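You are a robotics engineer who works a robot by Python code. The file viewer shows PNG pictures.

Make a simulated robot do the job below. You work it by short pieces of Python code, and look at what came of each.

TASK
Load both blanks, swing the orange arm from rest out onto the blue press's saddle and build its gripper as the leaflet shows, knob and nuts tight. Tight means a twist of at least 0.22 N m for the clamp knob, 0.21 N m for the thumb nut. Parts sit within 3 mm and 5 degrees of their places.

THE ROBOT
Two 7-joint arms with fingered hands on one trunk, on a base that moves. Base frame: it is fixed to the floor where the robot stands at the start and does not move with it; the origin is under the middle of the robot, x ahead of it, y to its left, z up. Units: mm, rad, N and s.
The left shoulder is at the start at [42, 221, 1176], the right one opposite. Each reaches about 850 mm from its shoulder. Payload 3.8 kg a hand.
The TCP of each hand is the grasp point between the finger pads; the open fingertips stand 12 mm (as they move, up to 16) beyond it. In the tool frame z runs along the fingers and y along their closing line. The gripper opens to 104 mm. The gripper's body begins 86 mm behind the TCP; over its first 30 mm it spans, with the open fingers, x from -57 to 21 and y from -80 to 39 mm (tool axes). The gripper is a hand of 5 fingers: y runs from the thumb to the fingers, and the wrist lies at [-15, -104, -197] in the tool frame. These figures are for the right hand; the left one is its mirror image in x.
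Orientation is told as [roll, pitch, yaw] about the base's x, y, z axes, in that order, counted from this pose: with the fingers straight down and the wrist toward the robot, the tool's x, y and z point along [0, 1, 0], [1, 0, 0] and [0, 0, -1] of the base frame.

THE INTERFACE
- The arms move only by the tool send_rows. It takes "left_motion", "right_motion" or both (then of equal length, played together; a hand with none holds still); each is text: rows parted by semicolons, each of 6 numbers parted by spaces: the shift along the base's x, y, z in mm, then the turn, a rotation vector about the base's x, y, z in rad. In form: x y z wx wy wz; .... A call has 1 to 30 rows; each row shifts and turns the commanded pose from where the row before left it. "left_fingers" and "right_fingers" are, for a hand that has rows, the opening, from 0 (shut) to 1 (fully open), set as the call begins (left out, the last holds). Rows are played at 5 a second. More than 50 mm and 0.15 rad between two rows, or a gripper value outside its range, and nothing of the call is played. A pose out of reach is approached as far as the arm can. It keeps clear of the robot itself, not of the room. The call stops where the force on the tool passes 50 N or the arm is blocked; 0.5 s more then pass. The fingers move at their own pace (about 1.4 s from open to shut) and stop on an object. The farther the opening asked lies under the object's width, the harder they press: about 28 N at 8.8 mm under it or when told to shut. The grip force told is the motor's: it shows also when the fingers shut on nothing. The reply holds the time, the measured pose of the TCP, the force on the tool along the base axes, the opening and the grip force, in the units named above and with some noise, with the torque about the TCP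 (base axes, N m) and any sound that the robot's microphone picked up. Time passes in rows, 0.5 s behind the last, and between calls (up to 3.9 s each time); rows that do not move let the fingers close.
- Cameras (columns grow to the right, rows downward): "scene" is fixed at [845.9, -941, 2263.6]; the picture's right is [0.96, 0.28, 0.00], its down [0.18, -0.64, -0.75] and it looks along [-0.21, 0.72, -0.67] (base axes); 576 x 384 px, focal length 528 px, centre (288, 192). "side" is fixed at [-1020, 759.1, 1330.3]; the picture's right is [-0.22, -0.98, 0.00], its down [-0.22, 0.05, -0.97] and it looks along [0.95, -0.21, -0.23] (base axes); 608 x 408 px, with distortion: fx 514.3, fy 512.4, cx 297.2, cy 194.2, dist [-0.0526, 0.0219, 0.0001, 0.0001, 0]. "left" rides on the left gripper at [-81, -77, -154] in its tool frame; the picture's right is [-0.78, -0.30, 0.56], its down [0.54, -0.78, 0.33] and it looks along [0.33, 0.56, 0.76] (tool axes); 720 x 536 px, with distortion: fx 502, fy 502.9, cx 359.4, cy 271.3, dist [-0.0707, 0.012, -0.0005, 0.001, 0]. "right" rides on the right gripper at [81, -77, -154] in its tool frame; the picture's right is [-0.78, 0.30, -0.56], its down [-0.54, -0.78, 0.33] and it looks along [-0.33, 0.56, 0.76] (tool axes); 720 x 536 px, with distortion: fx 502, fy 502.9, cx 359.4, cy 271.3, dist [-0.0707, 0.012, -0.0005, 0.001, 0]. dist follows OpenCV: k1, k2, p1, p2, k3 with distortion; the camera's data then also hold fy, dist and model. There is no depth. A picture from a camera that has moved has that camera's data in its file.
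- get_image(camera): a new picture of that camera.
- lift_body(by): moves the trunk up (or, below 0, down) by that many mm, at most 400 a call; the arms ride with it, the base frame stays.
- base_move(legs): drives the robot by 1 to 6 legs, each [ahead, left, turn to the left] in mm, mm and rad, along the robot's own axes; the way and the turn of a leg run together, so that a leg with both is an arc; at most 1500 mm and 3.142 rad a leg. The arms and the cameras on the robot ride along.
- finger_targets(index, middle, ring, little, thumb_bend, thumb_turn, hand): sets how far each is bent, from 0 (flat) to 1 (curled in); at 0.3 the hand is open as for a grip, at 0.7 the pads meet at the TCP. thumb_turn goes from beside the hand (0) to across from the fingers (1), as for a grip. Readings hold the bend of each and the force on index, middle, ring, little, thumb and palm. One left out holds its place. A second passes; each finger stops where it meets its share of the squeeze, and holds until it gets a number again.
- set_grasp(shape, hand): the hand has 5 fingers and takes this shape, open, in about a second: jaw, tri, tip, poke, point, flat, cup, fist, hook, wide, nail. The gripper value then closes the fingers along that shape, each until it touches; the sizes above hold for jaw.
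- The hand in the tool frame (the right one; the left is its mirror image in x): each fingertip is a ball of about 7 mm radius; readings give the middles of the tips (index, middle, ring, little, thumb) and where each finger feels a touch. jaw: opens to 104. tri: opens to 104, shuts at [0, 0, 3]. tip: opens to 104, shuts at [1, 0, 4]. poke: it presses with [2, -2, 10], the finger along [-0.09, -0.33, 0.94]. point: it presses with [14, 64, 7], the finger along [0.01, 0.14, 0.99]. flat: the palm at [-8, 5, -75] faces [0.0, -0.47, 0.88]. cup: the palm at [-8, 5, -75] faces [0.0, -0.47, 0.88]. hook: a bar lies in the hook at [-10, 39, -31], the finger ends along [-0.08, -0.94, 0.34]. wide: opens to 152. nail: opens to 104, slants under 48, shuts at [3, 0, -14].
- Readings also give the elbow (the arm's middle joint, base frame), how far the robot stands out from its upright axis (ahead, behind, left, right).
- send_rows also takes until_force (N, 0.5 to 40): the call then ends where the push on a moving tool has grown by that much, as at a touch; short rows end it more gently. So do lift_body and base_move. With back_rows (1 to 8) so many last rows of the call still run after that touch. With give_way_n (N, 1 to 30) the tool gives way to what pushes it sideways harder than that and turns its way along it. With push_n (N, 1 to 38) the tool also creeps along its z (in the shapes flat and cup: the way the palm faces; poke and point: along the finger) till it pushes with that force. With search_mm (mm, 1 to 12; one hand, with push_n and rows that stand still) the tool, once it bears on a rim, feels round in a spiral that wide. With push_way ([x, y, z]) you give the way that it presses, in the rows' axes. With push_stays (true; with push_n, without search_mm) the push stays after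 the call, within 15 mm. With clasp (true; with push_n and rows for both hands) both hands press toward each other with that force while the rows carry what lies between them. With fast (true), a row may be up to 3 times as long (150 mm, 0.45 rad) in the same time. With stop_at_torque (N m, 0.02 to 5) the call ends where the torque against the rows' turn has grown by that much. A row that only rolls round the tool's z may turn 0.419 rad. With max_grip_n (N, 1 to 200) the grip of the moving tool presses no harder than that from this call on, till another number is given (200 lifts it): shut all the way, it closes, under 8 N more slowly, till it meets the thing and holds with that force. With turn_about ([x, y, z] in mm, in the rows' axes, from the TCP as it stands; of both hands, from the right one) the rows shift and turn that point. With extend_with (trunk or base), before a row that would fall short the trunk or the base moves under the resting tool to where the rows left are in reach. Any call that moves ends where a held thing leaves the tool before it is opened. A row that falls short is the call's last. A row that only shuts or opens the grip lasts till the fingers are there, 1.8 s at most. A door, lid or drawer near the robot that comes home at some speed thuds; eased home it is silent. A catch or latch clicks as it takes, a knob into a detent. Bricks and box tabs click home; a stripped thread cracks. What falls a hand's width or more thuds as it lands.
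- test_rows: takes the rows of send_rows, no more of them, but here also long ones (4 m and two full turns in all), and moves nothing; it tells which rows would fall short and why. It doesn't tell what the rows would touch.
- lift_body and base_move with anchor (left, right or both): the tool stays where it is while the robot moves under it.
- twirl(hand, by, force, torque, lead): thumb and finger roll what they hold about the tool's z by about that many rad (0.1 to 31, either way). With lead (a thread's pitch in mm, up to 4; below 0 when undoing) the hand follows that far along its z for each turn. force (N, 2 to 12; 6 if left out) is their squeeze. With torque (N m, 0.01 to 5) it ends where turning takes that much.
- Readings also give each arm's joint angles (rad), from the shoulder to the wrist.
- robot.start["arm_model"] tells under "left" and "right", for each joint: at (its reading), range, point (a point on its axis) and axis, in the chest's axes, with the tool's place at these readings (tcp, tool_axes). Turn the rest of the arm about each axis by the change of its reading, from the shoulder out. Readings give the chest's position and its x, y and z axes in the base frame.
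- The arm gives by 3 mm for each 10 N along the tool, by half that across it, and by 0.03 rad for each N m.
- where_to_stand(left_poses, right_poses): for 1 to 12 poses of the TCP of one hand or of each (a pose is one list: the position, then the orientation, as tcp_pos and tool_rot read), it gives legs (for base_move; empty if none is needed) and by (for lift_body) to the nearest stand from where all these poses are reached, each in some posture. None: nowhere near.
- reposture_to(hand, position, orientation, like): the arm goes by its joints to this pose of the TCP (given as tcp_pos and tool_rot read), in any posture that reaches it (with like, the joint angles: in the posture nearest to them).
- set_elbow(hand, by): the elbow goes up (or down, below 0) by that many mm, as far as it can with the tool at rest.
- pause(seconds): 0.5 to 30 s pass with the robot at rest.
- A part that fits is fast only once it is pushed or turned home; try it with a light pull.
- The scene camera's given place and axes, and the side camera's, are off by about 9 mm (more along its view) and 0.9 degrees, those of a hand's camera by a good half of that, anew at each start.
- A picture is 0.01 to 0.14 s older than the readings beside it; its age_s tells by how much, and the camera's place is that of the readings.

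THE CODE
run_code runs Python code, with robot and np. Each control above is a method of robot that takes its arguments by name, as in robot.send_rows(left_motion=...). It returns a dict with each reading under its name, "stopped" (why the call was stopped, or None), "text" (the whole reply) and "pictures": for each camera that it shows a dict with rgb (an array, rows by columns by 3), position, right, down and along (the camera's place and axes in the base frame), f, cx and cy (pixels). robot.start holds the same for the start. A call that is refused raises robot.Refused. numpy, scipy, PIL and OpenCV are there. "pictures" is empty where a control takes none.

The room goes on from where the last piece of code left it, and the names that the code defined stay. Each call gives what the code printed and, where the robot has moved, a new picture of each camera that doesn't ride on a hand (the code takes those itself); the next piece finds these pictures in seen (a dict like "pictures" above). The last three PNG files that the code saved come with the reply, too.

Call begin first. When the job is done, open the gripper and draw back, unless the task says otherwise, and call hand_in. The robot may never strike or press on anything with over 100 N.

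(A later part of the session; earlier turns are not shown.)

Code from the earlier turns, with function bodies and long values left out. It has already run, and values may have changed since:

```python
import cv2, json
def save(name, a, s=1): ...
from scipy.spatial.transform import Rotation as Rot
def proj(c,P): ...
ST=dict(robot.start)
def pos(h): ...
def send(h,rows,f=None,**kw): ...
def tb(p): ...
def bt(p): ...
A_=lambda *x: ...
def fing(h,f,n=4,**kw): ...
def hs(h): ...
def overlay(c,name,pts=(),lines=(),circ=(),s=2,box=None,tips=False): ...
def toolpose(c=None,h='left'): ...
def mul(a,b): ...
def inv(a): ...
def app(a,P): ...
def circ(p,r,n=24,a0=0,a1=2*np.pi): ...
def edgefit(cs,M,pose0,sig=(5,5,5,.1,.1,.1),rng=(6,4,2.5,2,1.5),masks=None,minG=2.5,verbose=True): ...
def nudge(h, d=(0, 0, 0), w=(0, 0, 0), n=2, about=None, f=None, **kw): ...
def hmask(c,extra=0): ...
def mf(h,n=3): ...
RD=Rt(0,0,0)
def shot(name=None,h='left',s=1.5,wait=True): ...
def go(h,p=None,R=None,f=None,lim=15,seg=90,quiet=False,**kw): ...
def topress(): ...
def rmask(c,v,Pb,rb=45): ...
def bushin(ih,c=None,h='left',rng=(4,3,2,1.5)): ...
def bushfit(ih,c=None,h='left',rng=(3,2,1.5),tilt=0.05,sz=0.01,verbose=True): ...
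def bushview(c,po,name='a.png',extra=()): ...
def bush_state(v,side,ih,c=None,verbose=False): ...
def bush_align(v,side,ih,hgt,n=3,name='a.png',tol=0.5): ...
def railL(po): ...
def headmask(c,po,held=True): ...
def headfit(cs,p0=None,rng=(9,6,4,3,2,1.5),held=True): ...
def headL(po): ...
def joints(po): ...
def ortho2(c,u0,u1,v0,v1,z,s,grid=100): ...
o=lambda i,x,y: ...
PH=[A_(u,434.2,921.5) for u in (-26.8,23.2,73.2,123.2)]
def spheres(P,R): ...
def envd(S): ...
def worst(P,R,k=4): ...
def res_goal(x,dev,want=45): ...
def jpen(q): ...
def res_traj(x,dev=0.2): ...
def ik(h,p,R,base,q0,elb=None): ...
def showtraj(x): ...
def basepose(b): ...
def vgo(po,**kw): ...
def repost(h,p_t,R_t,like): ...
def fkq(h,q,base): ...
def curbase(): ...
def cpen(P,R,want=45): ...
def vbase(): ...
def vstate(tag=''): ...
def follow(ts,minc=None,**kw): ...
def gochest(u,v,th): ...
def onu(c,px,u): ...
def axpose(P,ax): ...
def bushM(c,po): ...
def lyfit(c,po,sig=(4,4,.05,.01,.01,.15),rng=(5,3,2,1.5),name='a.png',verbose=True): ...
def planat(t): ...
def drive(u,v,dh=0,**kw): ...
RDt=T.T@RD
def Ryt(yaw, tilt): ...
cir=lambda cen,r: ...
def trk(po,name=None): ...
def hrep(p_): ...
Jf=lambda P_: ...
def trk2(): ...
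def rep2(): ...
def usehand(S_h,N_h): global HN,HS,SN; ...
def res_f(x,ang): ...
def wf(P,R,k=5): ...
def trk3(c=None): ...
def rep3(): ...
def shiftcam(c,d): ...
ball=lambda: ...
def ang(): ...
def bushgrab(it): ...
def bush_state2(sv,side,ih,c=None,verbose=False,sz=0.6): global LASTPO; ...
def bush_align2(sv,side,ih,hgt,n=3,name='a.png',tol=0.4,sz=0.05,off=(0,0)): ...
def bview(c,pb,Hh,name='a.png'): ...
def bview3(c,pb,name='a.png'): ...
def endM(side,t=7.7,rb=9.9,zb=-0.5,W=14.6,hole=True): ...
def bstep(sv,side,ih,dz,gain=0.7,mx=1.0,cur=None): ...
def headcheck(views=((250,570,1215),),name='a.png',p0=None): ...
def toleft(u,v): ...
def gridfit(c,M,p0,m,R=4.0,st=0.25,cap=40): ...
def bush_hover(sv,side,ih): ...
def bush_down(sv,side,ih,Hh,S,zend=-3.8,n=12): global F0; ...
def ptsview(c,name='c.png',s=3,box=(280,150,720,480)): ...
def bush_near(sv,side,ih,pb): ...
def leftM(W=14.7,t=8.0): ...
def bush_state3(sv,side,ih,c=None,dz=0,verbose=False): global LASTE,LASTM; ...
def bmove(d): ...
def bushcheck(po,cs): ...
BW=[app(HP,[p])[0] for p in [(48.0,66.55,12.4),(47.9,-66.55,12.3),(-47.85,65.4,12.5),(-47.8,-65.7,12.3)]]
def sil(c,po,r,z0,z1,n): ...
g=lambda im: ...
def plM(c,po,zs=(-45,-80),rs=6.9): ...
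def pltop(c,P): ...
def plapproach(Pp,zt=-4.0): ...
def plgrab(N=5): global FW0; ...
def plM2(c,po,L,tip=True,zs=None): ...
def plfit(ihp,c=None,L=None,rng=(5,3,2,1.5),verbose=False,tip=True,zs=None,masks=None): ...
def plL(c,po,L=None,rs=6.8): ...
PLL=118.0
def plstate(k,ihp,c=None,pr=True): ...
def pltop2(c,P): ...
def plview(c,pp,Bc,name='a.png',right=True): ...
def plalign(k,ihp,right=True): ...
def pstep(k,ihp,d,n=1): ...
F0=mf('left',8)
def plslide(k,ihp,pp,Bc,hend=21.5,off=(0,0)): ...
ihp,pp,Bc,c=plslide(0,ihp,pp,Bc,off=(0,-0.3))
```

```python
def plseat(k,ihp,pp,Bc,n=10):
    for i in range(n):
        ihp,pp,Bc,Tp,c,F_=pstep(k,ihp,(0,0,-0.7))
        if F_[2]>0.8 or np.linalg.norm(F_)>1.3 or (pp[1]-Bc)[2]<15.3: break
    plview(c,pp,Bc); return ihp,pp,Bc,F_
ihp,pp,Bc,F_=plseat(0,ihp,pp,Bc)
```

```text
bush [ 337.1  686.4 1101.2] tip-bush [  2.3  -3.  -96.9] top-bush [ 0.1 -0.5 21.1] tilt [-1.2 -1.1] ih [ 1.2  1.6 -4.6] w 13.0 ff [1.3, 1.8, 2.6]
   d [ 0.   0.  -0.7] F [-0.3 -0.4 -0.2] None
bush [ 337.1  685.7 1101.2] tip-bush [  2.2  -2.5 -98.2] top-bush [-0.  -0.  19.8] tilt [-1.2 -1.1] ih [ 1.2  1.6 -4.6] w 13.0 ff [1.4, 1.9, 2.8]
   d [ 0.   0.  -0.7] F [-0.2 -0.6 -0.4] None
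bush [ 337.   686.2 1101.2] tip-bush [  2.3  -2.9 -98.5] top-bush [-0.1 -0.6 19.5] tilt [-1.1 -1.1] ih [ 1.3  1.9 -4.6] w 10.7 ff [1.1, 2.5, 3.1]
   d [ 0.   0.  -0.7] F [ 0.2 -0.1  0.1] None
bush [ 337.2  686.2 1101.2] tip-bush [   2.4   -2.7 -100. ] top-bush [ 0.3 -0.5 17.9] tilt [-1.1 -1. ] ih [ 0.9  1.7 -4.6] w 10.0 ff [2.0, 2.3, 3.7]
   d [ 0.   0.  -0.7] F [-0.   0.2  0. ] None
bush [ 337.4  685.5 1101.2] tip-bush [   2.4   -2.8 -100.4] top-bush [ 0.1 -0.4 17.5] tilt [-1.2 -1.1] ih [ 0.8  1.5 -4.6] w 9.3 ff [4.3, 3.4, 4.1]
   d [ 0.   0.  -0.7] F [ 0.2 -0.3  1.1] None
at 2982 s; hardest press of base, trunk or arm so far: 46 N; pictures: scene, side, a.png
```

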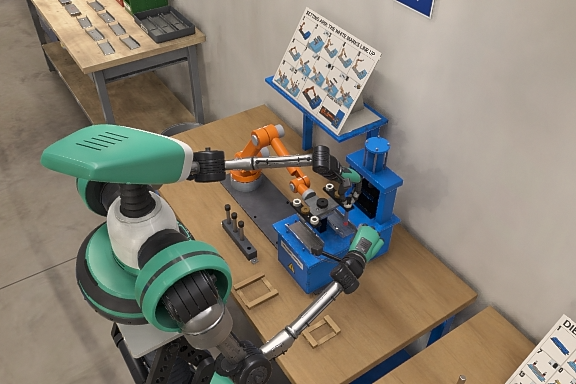

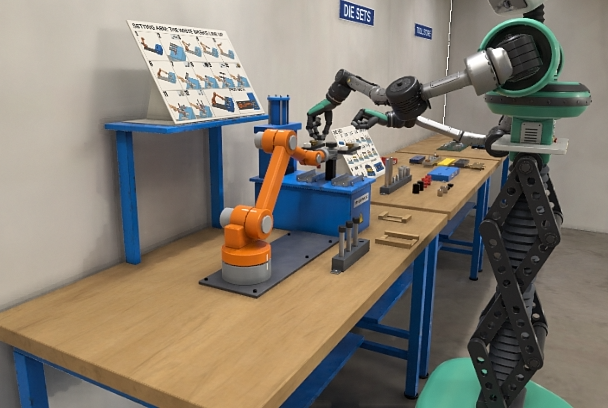

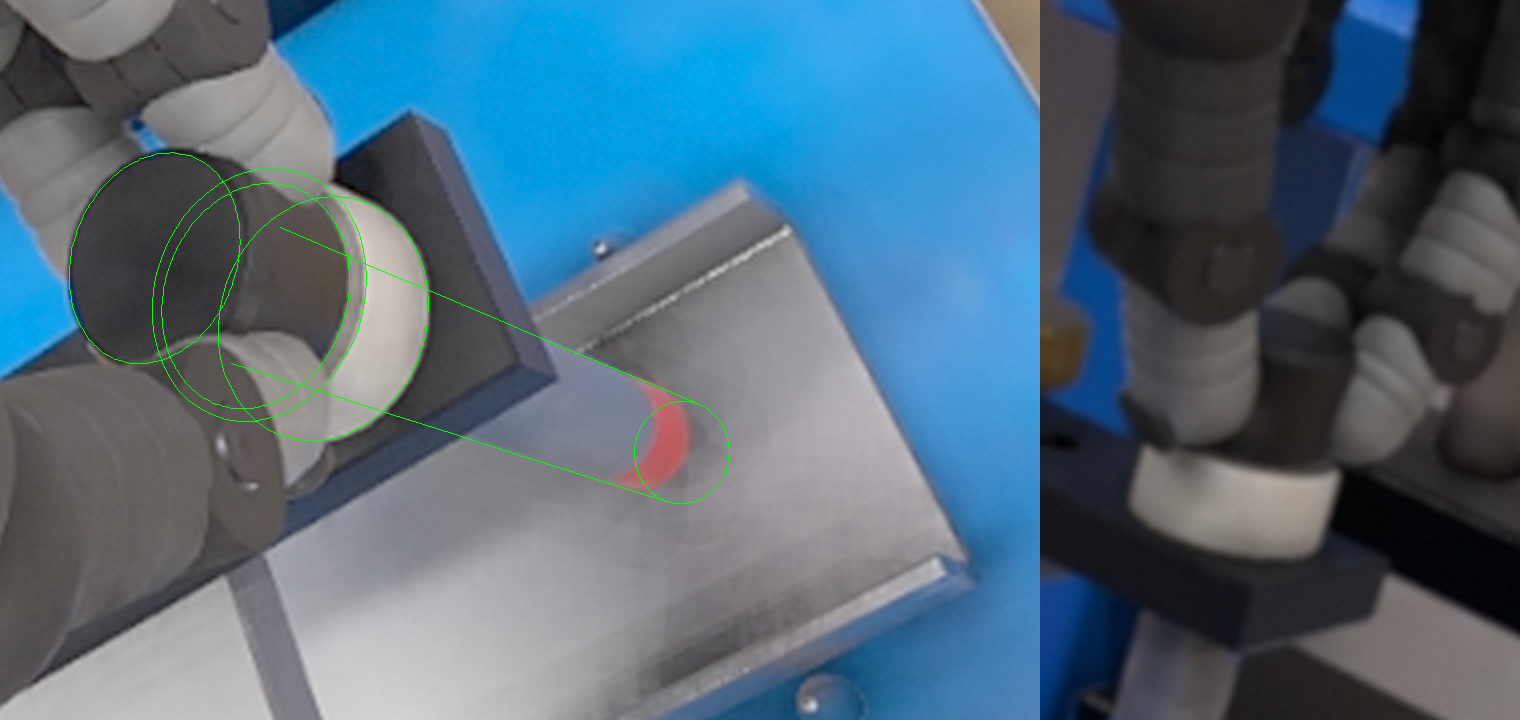

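```python
cR0=shot(None,'right',wait=False)
r=fing('left',0.33,n=5); hs('left')
r=nudge('left',(0,0,24),n=4); r=nudge('left',(0,0,60),n=4); hs('left')
cR=shot(None,'right'); save('a.png',np.hstack([overlay(x,None,s=2.5,box=(0,170,300,470)) for x in (cR0,cR)]))
```

```text
left p [ 338.7  683.8 1115.3] F [ 0.5  0.2 -0.2] M [-0.01  0.01  0.05] w 34.5 g 0.0 ff [0.0, 0.0, 0.0, 0.0, 0.1, 0.0] stop None
left p [ 337.5  682.9 1198.5] F [0.  0.3 0.6] M [-0.02 -0.01 -0.01] w 34.5 g 0.0 ff [0.1, 0.0, 0.0, 0.0, 0.1, 0.0] stop None
at 2987 s; hardest press of base, trunk or arm so far: 46 N; pictures: scene, side, a.png
```

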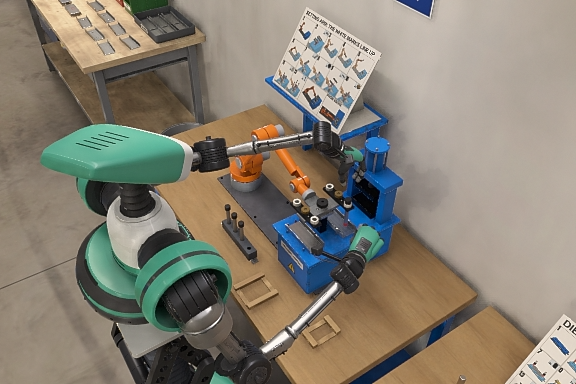

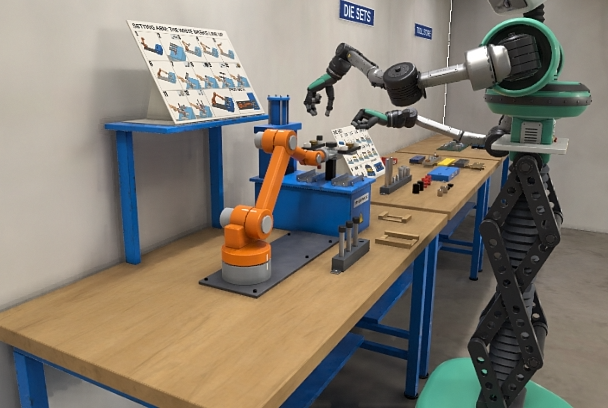

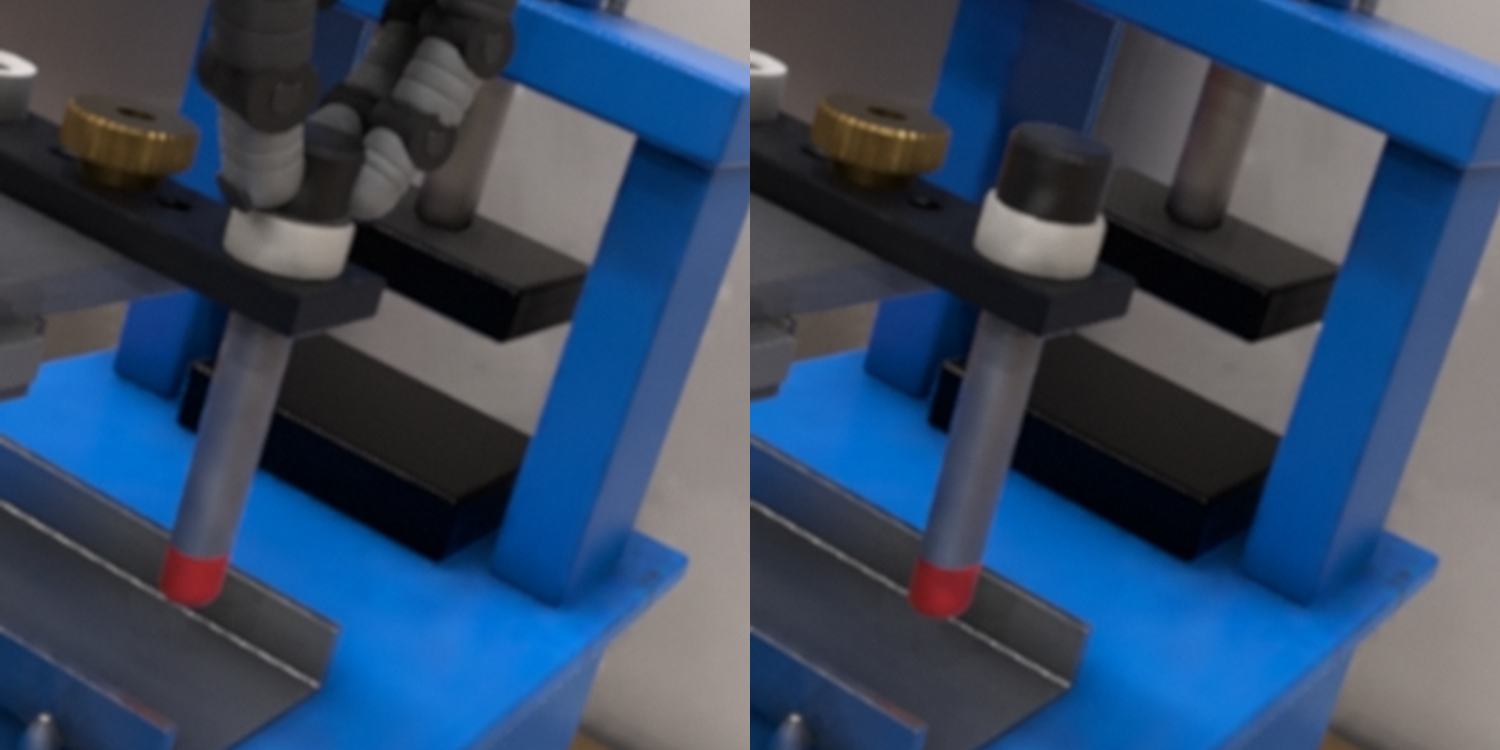

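```python
cRef=cR
def torack(i):
    fing('left',0.45); p=tb(pos('left'))
    go('left',(min(p[0],300),min(p[1],560),1220),RD,step=25,quiet=True); go('left',(PH[i][0]+20,440,1180),RD,step=25,quiet=True); go('left',(PH[i][0],434.3,975),RD,step=25)
torack(2)
Pp,it=plapproach(A_(PH[2][0]-0.6,434.4,922.0),zt=-2.3)
```

```text
left at [  91.5  436.4 1181.7] err 4.3 0.003 clear (228, 'wrist-orange2') elb [-140.   86. 1355.] q [0.511, 1.497, -0.483, 2.347, 1.058, -1.201, 0.89]
left at [ 72.4 435.3 975.1] err 1.3 0.008 clear (158, 'wrist-orange2') elb [-127.   86. 1291.] q [0.19, 1.326, -0.745, 2.101, 0.49, -0.82, 1.03]
[ 72.6 434.9 922. ] [  0.8   0.2 -23.1]
left p [ 72.9 433.3 921.2] F [ 0.6 -0.7  1.6] M [-0.05 -0.   -0.01] w 45.7 g 0.0 ff [0.1, 0.1, 0.0, 0.0, 0.1, 0.1] stop None
[ 71.9 434.7 922. ] in tool [ 1.4  1.5 -0.9]
[ 72.6 434.1 922. ] in tool [ 0.3  0.6 -2.6]
at 3004 s; hardest press of base, trunk or arm so far: 46 N; pictures: scene, side, a.png
```

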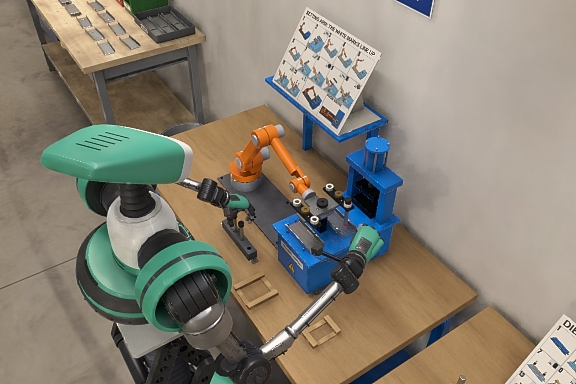

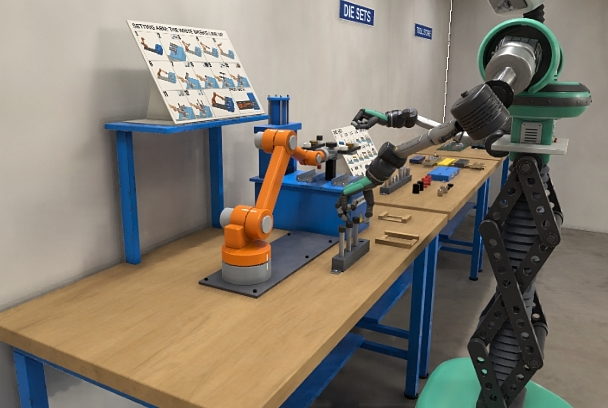

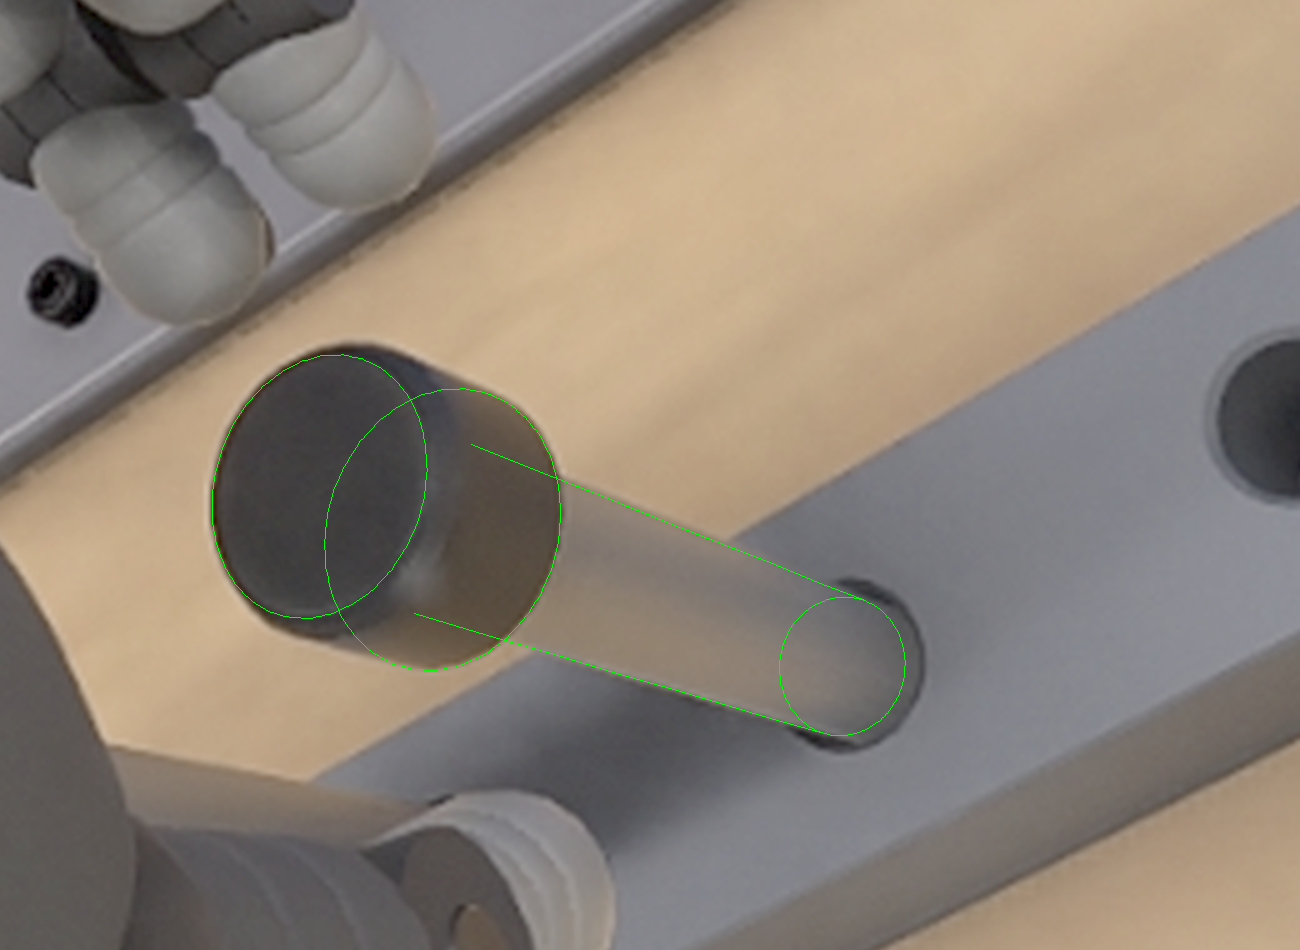

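```python
plgrab()
c=shot(); ihp=(RDt.T,A_(0.1,1.4,it[2])); ihp,pp,c=plfit(ihp,c,rng=(8,5,3,2,1.5),verbose=True); print(ihp[1].round(1))
save('a.png',g(overlay(c,None,s=5,box=(280,260,560,450),lines=plL(c,pp))))
```

```text
left p [ 72.6 433.3 919.2] F [-0.7 -0.3 -0.2] M [-0.01 -0.01 -0.01] w 13.4 g 4.2 ff [2.4, 1.7, 0.0, 0.0, 4.1, 0.0] stop None
[[-9.0, 15.1, 4.8], [9.2, 14.1, 3.9], [25.6, -6.1, -62.7], [37.2, -7.0, -68.3], [-0.5, -16.3, 2.3]] [[-6.4, 9.5, 3.5], [5.5, 9.2, 3.9], None, None, [-0.1, -10.1, 2.9]]
[ 71.3 434.5 925.8] [-0.1  0.1 -0.5] [3.1, 1.7, 0.0, 0.0, 4.7, 0.0] 14.8 None
[ 71.  434.6 935.5] [-0.3 -0.2 -0.7] [3.3, 2.1, 0.1, 0.1, 4.9, 0.0] 14.7 None
[ 71.  433.1 944.2] [-0.5  0.  -1. ] [4.0, 1.6, 0.0, 0.0, 5.1, 0.0] 14.3 None
[ 70.9 434.3 954.2] [ 0.2 -0.1 -0.6] [3.9, 1.6, 0.0, 0.0, 5.1, 0.1] 14.3 None
[ 71.4 433.2 963.8] [-0.  -0.3 -0.7] [4.0, 1.6, 0.0, 0.1, 5.1, 0.0] 14.3 None
fit pos [ 70.89 434.82 966.49] rpy(deg) [-0.67 -1.35  0.01] n 115 / 116 med 0.26
[ 0.8  1.1 -2.5]
at 3017 s; hardest press of base, trunk or arm so far: 46 N; pictures: scene, side, a.png
```

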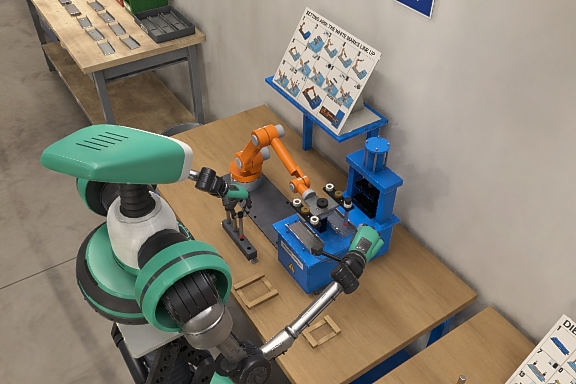

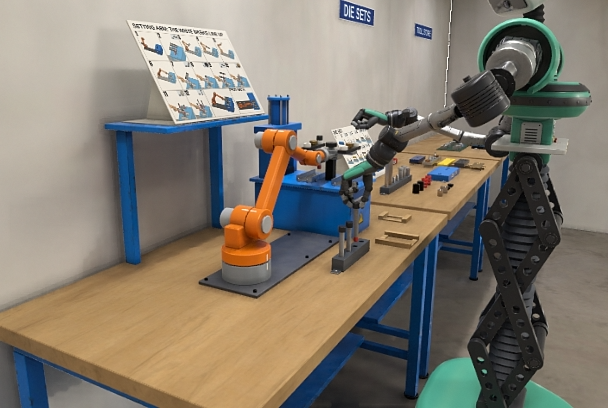

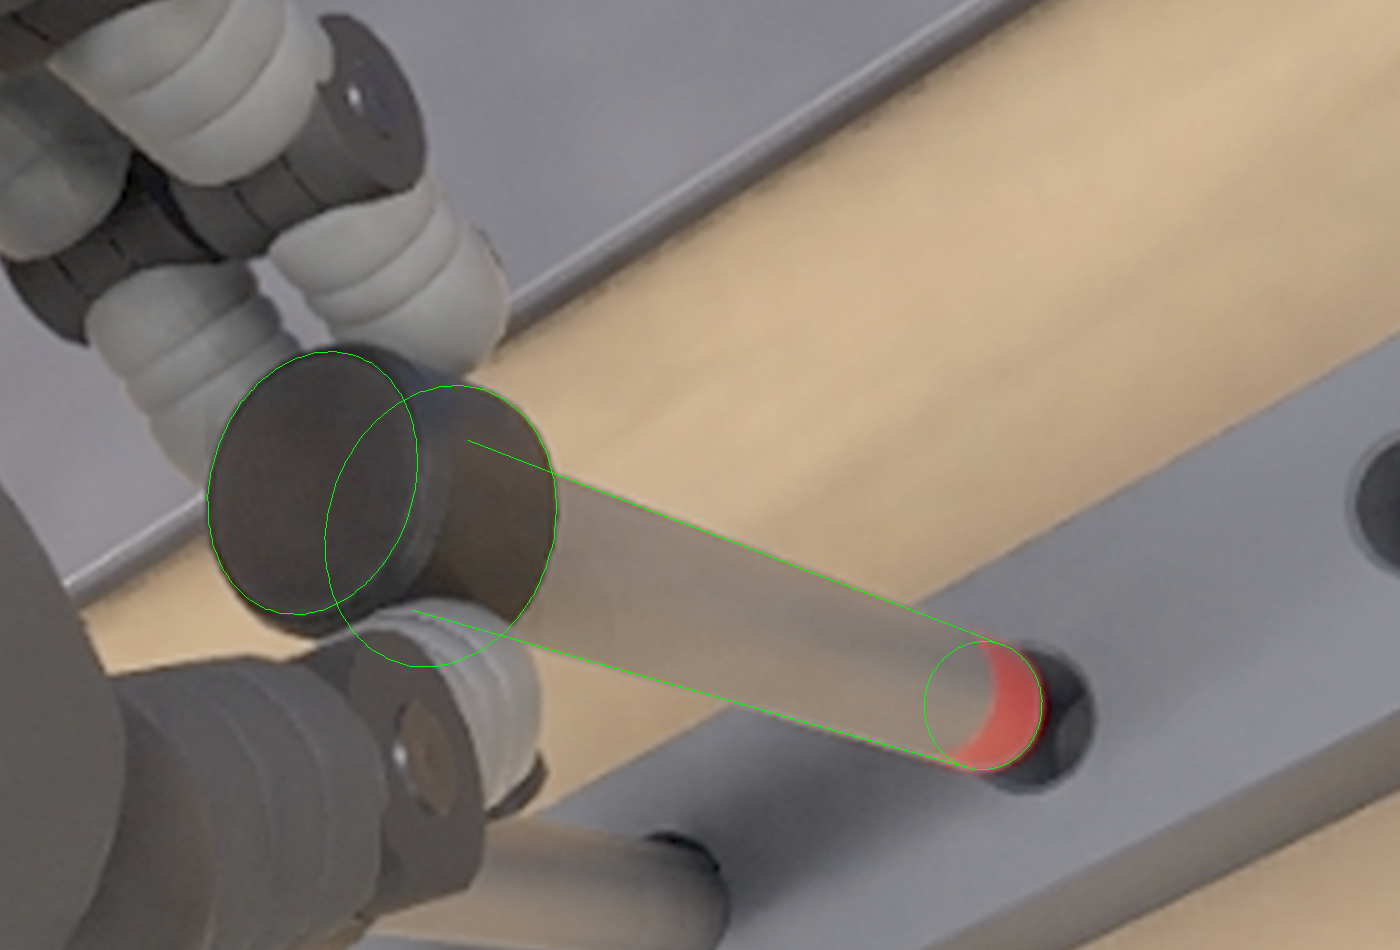

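```python
def plcarry(k):
    p=tb(pos('left')); b=BW[k]
    go('left',(p[0],430,1100),RD,step=20,quiet=True); go('left',(max(p[0],120)+30,445,1265),RD,step=20,quiet=True)
    go('left',(b[0],min(b[1],600),1265),RD,step=20,quiet=True); go('left',(b[0],b[1],b[2]+115+25),RD,step=15)
plcarry(1)
ihp,pp,c=plfit(ihp,rng=(8,5,3,2,1.5),verbose=True)
ihp,pp,Bc,Tp=plalign(1,ihp,right=False)
```

```text
left at [ 340.2  553.9 1241.8] err 1.3 0.005 clear (214, 'elbow-orange2') elb [  65.  313. 1290.] q [1.197, 0.38, -0.958, 1.751, 0.672, -1.752, 0.976]
fit pos [ 339.82  553.96 1244.92] rpy(deg) [-0.15 -0.55 -0.  ] n 114 / 116 med 0.26
bush [ 340.2  553.3 1101.6] tip-bush [ 0.8  0.4 25.3] top-bush [ -0.3   0.7 143.3] tilt [-0.1 -0.5] ih [ 0.4  0.3 -2.5] w 12.1 ff [3.1, 2.3, 4.5]
bush [ 340.1  553.6 1101.6] tip-bush [-0.5  0.1 25.4] top-bush [ -0.1   0.7 143.4] tilt [-0.3  0.2] ih [ 0.3  0.3 -2.5] w 12.1 ff [3.2, 2.2, 4.5]
bush [ 340.3  553.3 1101.6] tip-bush [-0.  -0.3 11.7] top-bush [  0.    0.2 129.7] tilt [-0.3  0. ] ih [ 0.4  0.3 -2.5] w 12.1 ff [3.2, 2.2, 4.4]
bush [ 340.9  553.5 1101.6] tip-bush [-0.4  0.2  6. ] top-bush [  0.4   1.2 124. ] tilt [-0.5  0.4] ih [-0.1  0.5 -2.6] w 12.9 ff [3.7, 1.8, 4.8]
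bush [ 340.8  553.5 1101.6] tip-bush [-0.7  0.1  6. ] top-bush [ -0.    1.4 124. ] tilt [-0.6  0.3] ih [ 0.3  0.6 -2.5] w 12.9 ff [3.5, 2.1, 4.8]
at 3033 s; hardest press of base, trunk or arm so far: 46 N; pictures: scene, side, a.png
```

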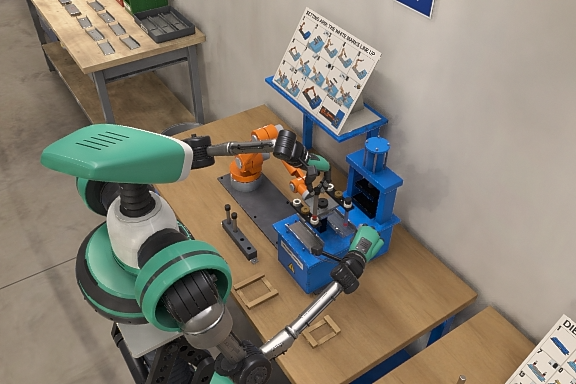

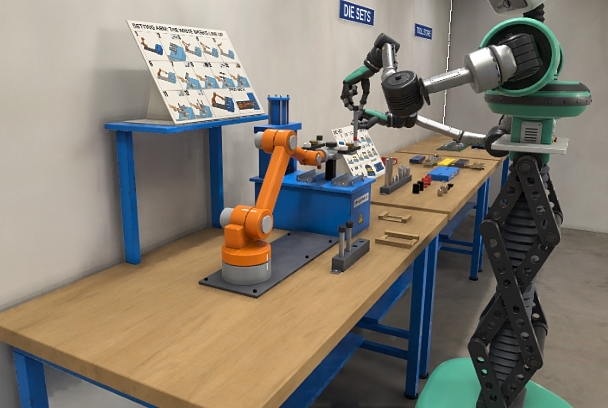

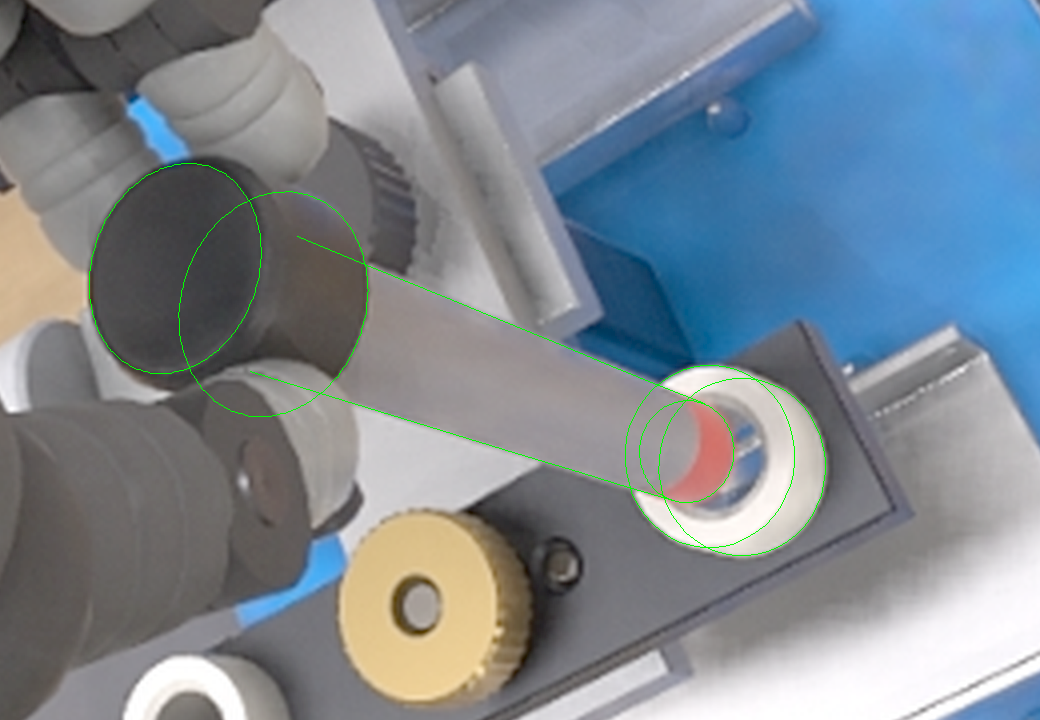

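```python
def plenter(k,ihp,pp,Bc,Tp):
    global F0
    F0=mf('left',8); print(F0)
    for i in range(13):
        e=(Bc-Tp) if (Tp-Bc)[2]>1 else (Bc-pp[1])
        d=np.clip(e*0.35,-0.4,0.4); d[2]=-1.5 if i<8 else -2.5
        ihp,pp,Bc,Tp,c,F_=pstep(k,ihp,d,2)
        if np.linalg.norm(F_)>1.0: print('force'); break
    plview(c,pp,Bc,right=False); return ihp,pp,Bc,Tp,F_
ihp,pp,Bc,Tp,F_=plenter(1,ihp,pp,Bc,Tp)
```

```text
[ 0.152  0.039 -0.57 ]
bush [ 340.4  553.4 1101.6] tip-bush [-0.7 -0.1  4.2] top-bush [ -0.    1.6 122.1] tilt [-0.8  0.3] ih [ 0.3  0.7 -2.5] w 12.9 ff [3.5, 2.1, 4.9]
   d [ 0.2 -0.  -1.5] F [ 0.1 -0.  -0.1] None
bush [ 340.8  553.  1101.6] tip-bush [ 0.2 -0.1  2.1] top-bush [  1.1   1.3 120.1] tilt [-0.7  0.4] ih [ 0.2  0.7 -2.6] w 12.9 ff [3.5, 2.1, 4.8]
   d [ 0.2  0.  -1.5] F [ 0.   0.3 -0.4] None
bush [ 340.7  554.  1101.6] tip-bush [ 1.3 -2.2  1.1] top-bush [  1.1   0.9 119. ] tilt [-1.5 -0.1] ih [-0.   0.9 -2.6] w 13.0 ff [3.8, 1.8, 4.9]
   d [-0.1  0.  -1.5] F [-0.5  0.4 -0.1] None
bush [ 340.3  552.9 1101.6] tip-bush [ 2.1 -2.4 -1.3] top-bush [  0.6   1.8 116.6] tilt [-2.  -0.7] ih [ 0.1  1.  -2.6] w 13.0 ff [3.8, 1.7, 4.7]
   d [-0.4  0.4 -1.5] F [-0.4 -0.1  0.1] None
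bush [ 341.1  552.5 1101.6] tip-bush [ 1.5 -2.3 -2.8] top-bush [ -0.1   1.6 115.2] tilt [-1.9 -0.8] ih [ 0.5  0.9 -2.5] w 13.0 ff [3.3, 2.0, 4.5]
   d [-0.2 -0.4 -1.5] F [-0.1 -0.2 -0.5] None
bush [ 340.5  552.7 1101.6] tip-bush [ 2.2 -2.7 -4.5] top-bush [ -0.6   1.6 113.4] tilt [-2.1 -1.3] ih [ 0.6  1.  -2.5] w 13.1 ff [3.4, 2.1, 4.5]
   d [ 0.  -0.4 -1.5] F [-0.  -0.1  0.2] None
bush [ 340.6  552.8 1101.6] tip-bush [ 2.2 -2.8 -6. ] top-bush [  0.2   1.5 111.9] tilt [-2.1 -1. ] ih [ 0.5  0.9 -2.5] w 13.1 ff [3.3, 2.0, 4.5]
   d [ 0.2 -0.4 -1.5] F [-0.3  0.2  0.1] None
bush [ 340.1  553.  1101.6] tip-bush [ 2.8 -3.3 -6.5] top-bush [  0.3   1.4 111.4] tilt [-2.3 -1.2] ih [ 0.3  1.  -2.6] w 13.1 ff [3.8, 1.7, 4.7]
   d [-0.1 -0.4 -1.5] F [0.1 0.1 0.1] None
bush [ 339.8  553.2 1101.6] tip-bush [ 2.2 -2.6 -9.8] top-bush [ -0.5   1.  108.1] tilt [-1.8 -1.3] ih [ 0.6  0.9 -2.5] w 13.1 ff [3.5, 2.2, 4.9]
   d [-0.1 -0.4 -2.5] F [-0.1 -0.1 -0.2] None
bush [ 340.6  552.9 1101.6] tip-bush [  2.1  -2.4 -12. ] top-bush [ -0.8   0.6 105.9] tilt [-1.4 -1.4] ih [ 0.6  0.9 -2.5] w 13.1 ff [3.6, 2.3, 4.8]
   d [ 0.2 -0.4 -2.5] F [-0.   0.7 -0.2] None
bush [ 340.1  553.2 1101.6] tip-bush [  1.8  -2.1 -14.4] top-bush [ -0.3  -0.4 103.6] tilt [-0.9 -1.1] ih [ 0.6  0.8 -2.5] w 13.1 ff [3.5, 2.3, 4.9]
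   d [ 0.3 -0.2 -2.5] F [ 0.1 -0.   0.6] None
bush [ 340.2  552.7 1101.6] tip-bush [  2.5  -2.7 -15.9] top-bush [  0.3   0.1 102.1] tilt [-1.4 -1.1] ih [ 0.5  0.8 -2.5] w 13.1 ff [3.7, 1.8, 4.7]
   d [ 0.1  0.1 -2.5] F [-0.1 -0.1 -0.1] None
bush [ 340.7  553.2 1101.6] tip-bush [  2.5  -2.6 -18.8] top-bush [ 0.7 -0.9 99.1] tilt [-0.9 -0.8] ih [ 0.3  0.8 -2.6] w 13.1 ff [3.9, 1.8, 4.8]
   d [-0.1 -0.1 -2.5] F [-0.1  0.2  0.2] None
at 3056 s; hardest press of base, trunk or arm so far: 46 N; pictures: scene, side, a.png
```

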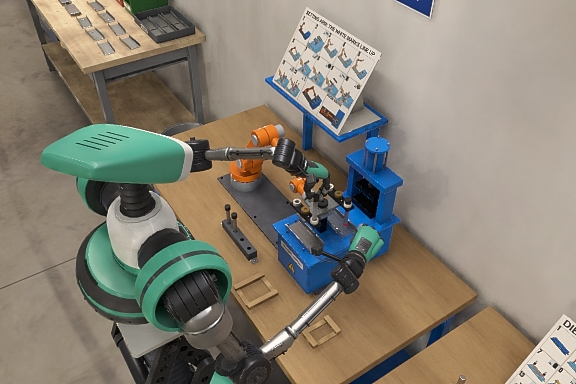

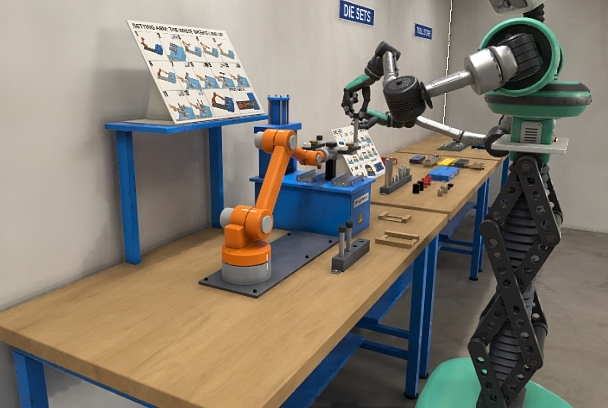

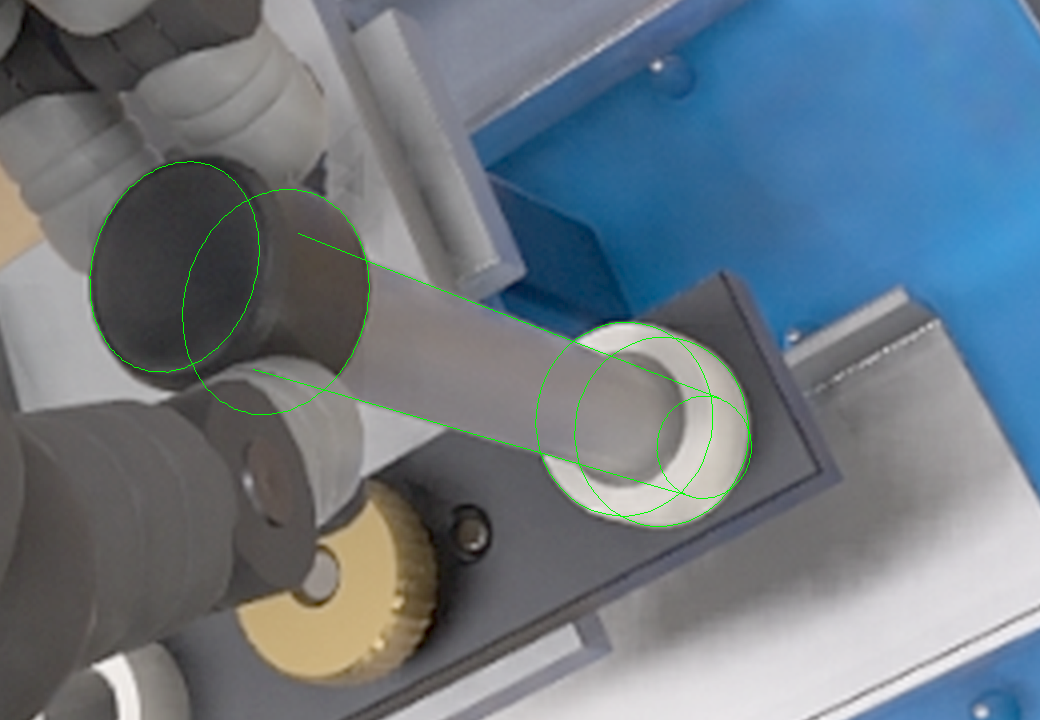

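```python
import io,contextlib
def quiet_run(f,*a,keep=8,**k):
    buf=io.StringIO()
    try:
        with contextlib.redirect_stdout(buf): out=f(*a,**k)
    finally:
        L=buf.getvalue().strip().split('\n'); Fs=[l.split('F')[1].split(']')[0]+']' for l in L if l.startswith('   d')]; print('forces',' '.join(Fs)); print('\n'.join(L[-keep:]))
    return out
ihp,pp,Bc,c=quiet_run(plslide,1,ihp,pp,Bc,off=(0,-0.2))
assert (pp[1]-Bc)[2]<23
ihp,pp,Bc,F_=plseat(1,ihp,pp,Bc); plview(shot(),pp,Bc,right=False)
```

```text
forces  [0.1 0.3 0.1]  [-0.1  0.3  0.1]  [ 0.1  0.3 -0. ]  [0.  0.5 0.1]  [-0.2  0.2  0.5]  [-0.1  0.2 -0. ]  [0.  0.1 0.5]  [-0.   0.5  0.1]  [-0.1  0.3 -0.1]  [ 0.1  0.1 -0. ]  [-0.3 -0.2 -0.1]  [ 0.  -0.   0.3]  [-0.6  0.4  0.1]  [-0.6  0.2  0.2]  [-0.   0.3 -0. ]  [-0.2  0.2  0.2]  [-0.2  0.   0.3]  [0.  0.2 0.3]  [-0.2  0.6  0.5]  [-0.1  0.1  0.1]  [-0.1  0.5 -0.1]  [0.2 0.4 0.1]  [-0.   0.1  0.1]  [-0.1  0.2  0.2]  [-0.2  0.9  0.2]
bush [ 339.7  553.2 1101.6] tip-bush [  2.4  -2.6 -89.1] top-bush [ 0.2 -0.2 28.8] tilt [-1.1 -1.1] ih [ 0.7  0.6 -2.5] w 14.0 ff [3.5, 2.3, 4.5]
   d [-0.1  0.2 -2.5] F [0.2 0.4 0.1] None
bush [ 340.6  553.  1101.6] tip-bush [  2.   -2.  -91.7] top-bush [-0.3  0.2 26.3] tilt [-1.1 -1.1] ih [ 0.5  0.7 -2.6] w 14.0 ff [3.4, 2.1, 4.4]
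   d [-0.1  0.  -2.5] F [-0.   0.1  0.1] None
bush [ 340.8  552.8 1101.6] tip-bush [  2.6  -1.9 -94.8] top-bush [ 0.3  0.5 23.2] tilt [-1.2 -1.1] ih [ 0.7  0.7 -2.5] w 14.0 ff [3.3, 2.1, 4.5]
   d [ 0.1 -0.1 -2.5] F [-0.1  0.2  0.2] None
bush [ 340.1  552.5 1101.6] tip-bush [  2.   -2.3 -96.6] top-bush [-0.3  0.1 21.4] tilt [-1.2 -1.1] ih [ 0.7  0.7 -2.5] w 14.0 ff [3.4, 2.3, 4.3]
   d [-0.1 -0.2 -1.7] F [-0.2  0.9  0.2] None
bush [ 340.9  553.1 1101.6] tip-bush [  3.   -3.5 -97.3] top-bush [ 0.7 -1.2 20.6] tilt [-1.1 -1.1] ih [ 0.2  0.4 -2.6] w 11.7 ff [3.8, 2.1, 4.7]
   d [ 0.   0.  -0.7] F [-0.4  0.2  0.2] None
bush [ 340.9  553.1 1101.6] tip-bush [  2.8  -3.5 -97.3] top-bush [ 0.5 -1.2 20.6] tilt [-1.1 -1.1] ih [ 0.5  0.5 -2.6] w 11.7 ff [3.6, 2.4, 4.9]
   d [ 0.   0.  -0.7] F [ 0.   0.4 -0.2] None
bush [ 339.9  553.  1101.6] tip-bush [  2.6  -3.4 -97.8] top-bush [ 0.1 -1.2 20.2] tilt [-1.1 -1.2] ih [ 0.4  0.5 -2.6] w 11.7 ff [3.6, 2.3, 4.9]
   d [ 0.   0.  -0.7] F [ 0.  -0.3  0. ] None
bush [ 340.2  552.9 1101.6] tip-bush [  2.9  -3.2 -98.4] top-bush [ 0.5 -1.1 19.6] tilt [-1.1 -1.2] ih [ 0.2  0.5 -2.6] w 11.8 ff [3.9, 2.0, 5.0]
   d [ 0.   0.  -0.7] F [-0.3  0.1  0. ] None
bush [ 340.1  553.2 1101.6] tip-bush [   2.8   -3.1 -100.2] top-bush [ 0.5 -0.7 17.7] tilt [-1.2 -1.1] ih [ 0.2  0.5 -2.6] w 11.8 ff [3.9, 2.0, 5.0]
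   d [ 0.   0.  -0.7] F [-0.2 -0.5 -0.1] None
bush [ 340.1  553.2 1101.6] tip-bush [   2.7   -3.1 -100.2] top-bush [ 0.4 -0.7 17.7] tilt [-1.1 -1.1] ih [ 0.2  0.5 -2.6] w 11.8 ff [3.9, 2.1, 5.0]
   d [ 0.   0.  -0.7] F [-0.4  0.  -0.1] None
bush [ 339.7  552.7 1101.6] tip-bush [   2.2   -3.2 -101.1] top-bush [-0.  -0.9 16.8] tilt [-1.1 -1.1] ih [ 0.4  0.6 -2.6] w 11.7 ff [3.8, 2.4, 5.1]
   d [ 0.   0.  -0.7] F [ 0.3 -0.2  0.2] None
bush [ 339.5  552.8 1101.6] tip-bush [   2.2   -3.1 -101.2] top-bush [-0.  -0.8 16.7] tilt [-1.1 -1.1] ih [ 0.4  0.6 -2.6] w 11.8 ff [4.0, 2.2, 5.2]
   d [ 0.   0.  -0.7] F [ 0.3 -0.4  1. ] None
at 3109 s; hardest press of base, trunk or arm so far: 46 N; pictures: scene, side, a.png
```

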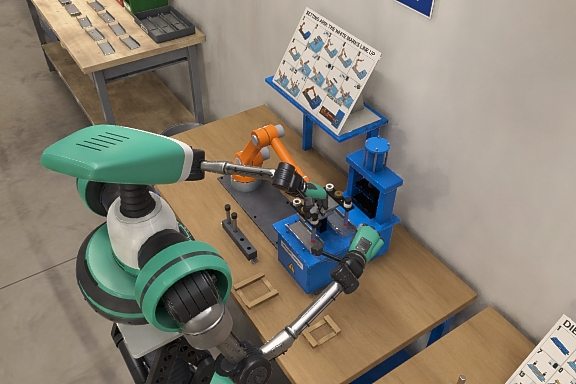

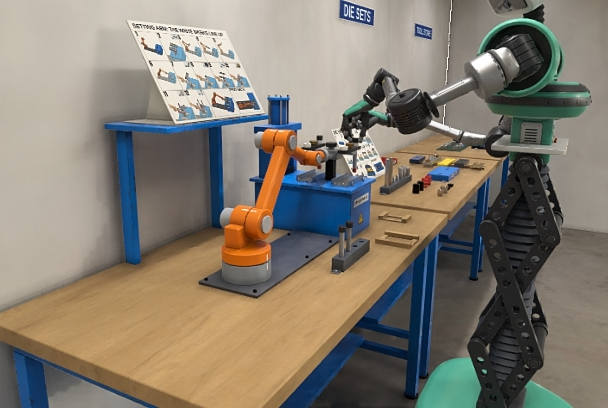

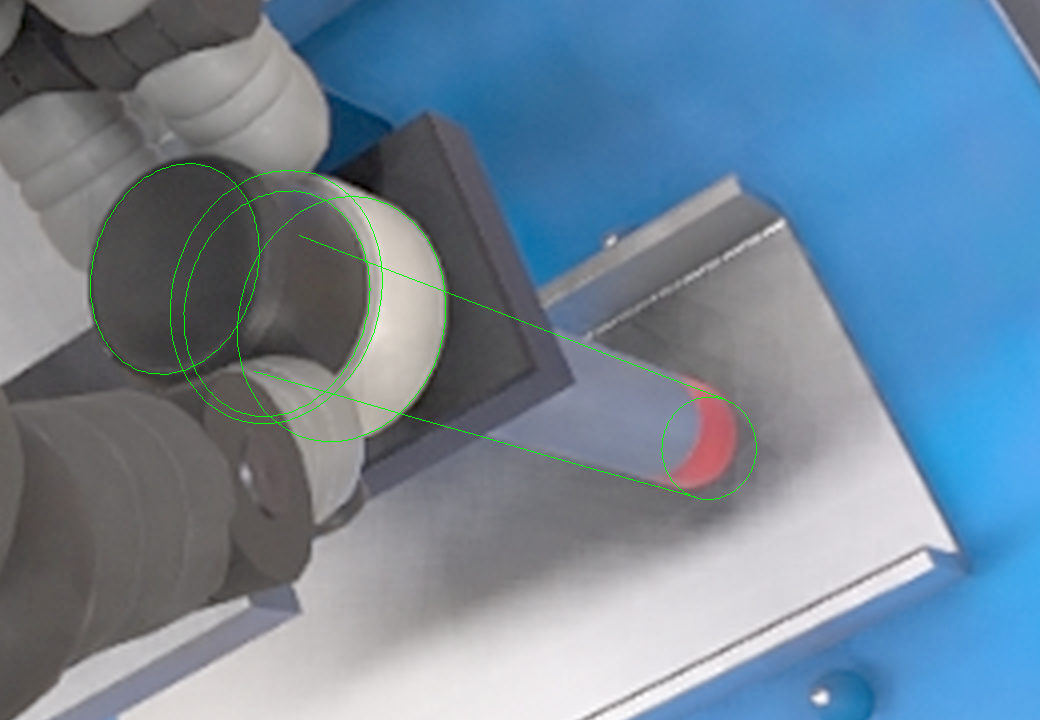

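```python
def plrelease():
    r=fing('left',0.33,n=5); hs('left')
    r=nudge('left',(0,0,24),n=4); r=nudge('left',(0,0,60),n=4); hs('left')
def rshift(cR):
    a=cv2.cvtColor(cRef['rgb'],cv2.COLOR_RGB2GRAY).astype('f4'); b=cv2.cvtColor(cR['rgb'],cv2.COLOR_RGB2GRAY).astype('f4')
    for nm,(x0,y0,x1,y1) in (('plunger/bush',(85,215,150,305)),('nut',(20,200,85,250)),('press',(190,330,300,440))):
        w=np.eye(2,3,dtype='f4'); cc,w=cv2.findTransformECC(a[y0:y1,x0:x1],b[y0:y1,x0:x1],w,cv2.MOTION_TRANSLATION); print(nm,'%.3f'%cc,w[:,2].round(2))
plrelease(); cR=shot(None,'right'); rshift(cR)
torack(1)
Pp,it=plapproach(A_(PH[1][0]-0.6,434.4,922.0),zt=-3.0)
```

```text
left p [ 339.1  551.3 1116. ] F [ 0.5 -0.5  0.6] M [-0.02 -0.04  0.01] w 35.8 g 0.0 ff [0.1, 0.0, 0.0, 0.1, 0.1, 0.0] stop None
left p [ 340.1  550.8 1198.7] F [-0.1 -0.6  0.5] M [-0.03 -0.03  0.01] w 35.8 g 0.1 ff [0.1, 0.1, 0.0, 0.0, 0.0, 0.0] stop None
plunger/bush 0.997 [-0.13 -0.32]
nut 0.974 [-0.17 -0.27]
press 0.993 [ 0.21 -0.13]
left at [ 21.6 432.9 975.9] err 2.3 0.001 clear (142, 'wrist-orange2') elb [-136.   79. 1335.] q [0.302, 1.473, -0.899, 2.044, 0.555, -0.646, 1.047]
[ 22.8 434.7 922. ] [ -2.1  -0.3 -22.9]
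left p [ 22.8 433.5 919.4] F [ 0.2 -0.2 -0.9] M [-0.01  0.    0.03] w 46.5 g 0.1 ff [0.0, 0.1, 0.0, 0.0, 0.0, 0.0] stop None
[ 22. 434. 922.] in tool [ 1.3  0.6 -3. ]
[ 22.1 434.4 922. ] in tool [ 0.4 -0.3 -3.5]
[ 22.3 434.6 922. ] in tool [-0.   0.7 -2.5]
at 3131 s; hardest press of base, trunk or arm so far: 46 N; pictures: scene, side, a.png
```

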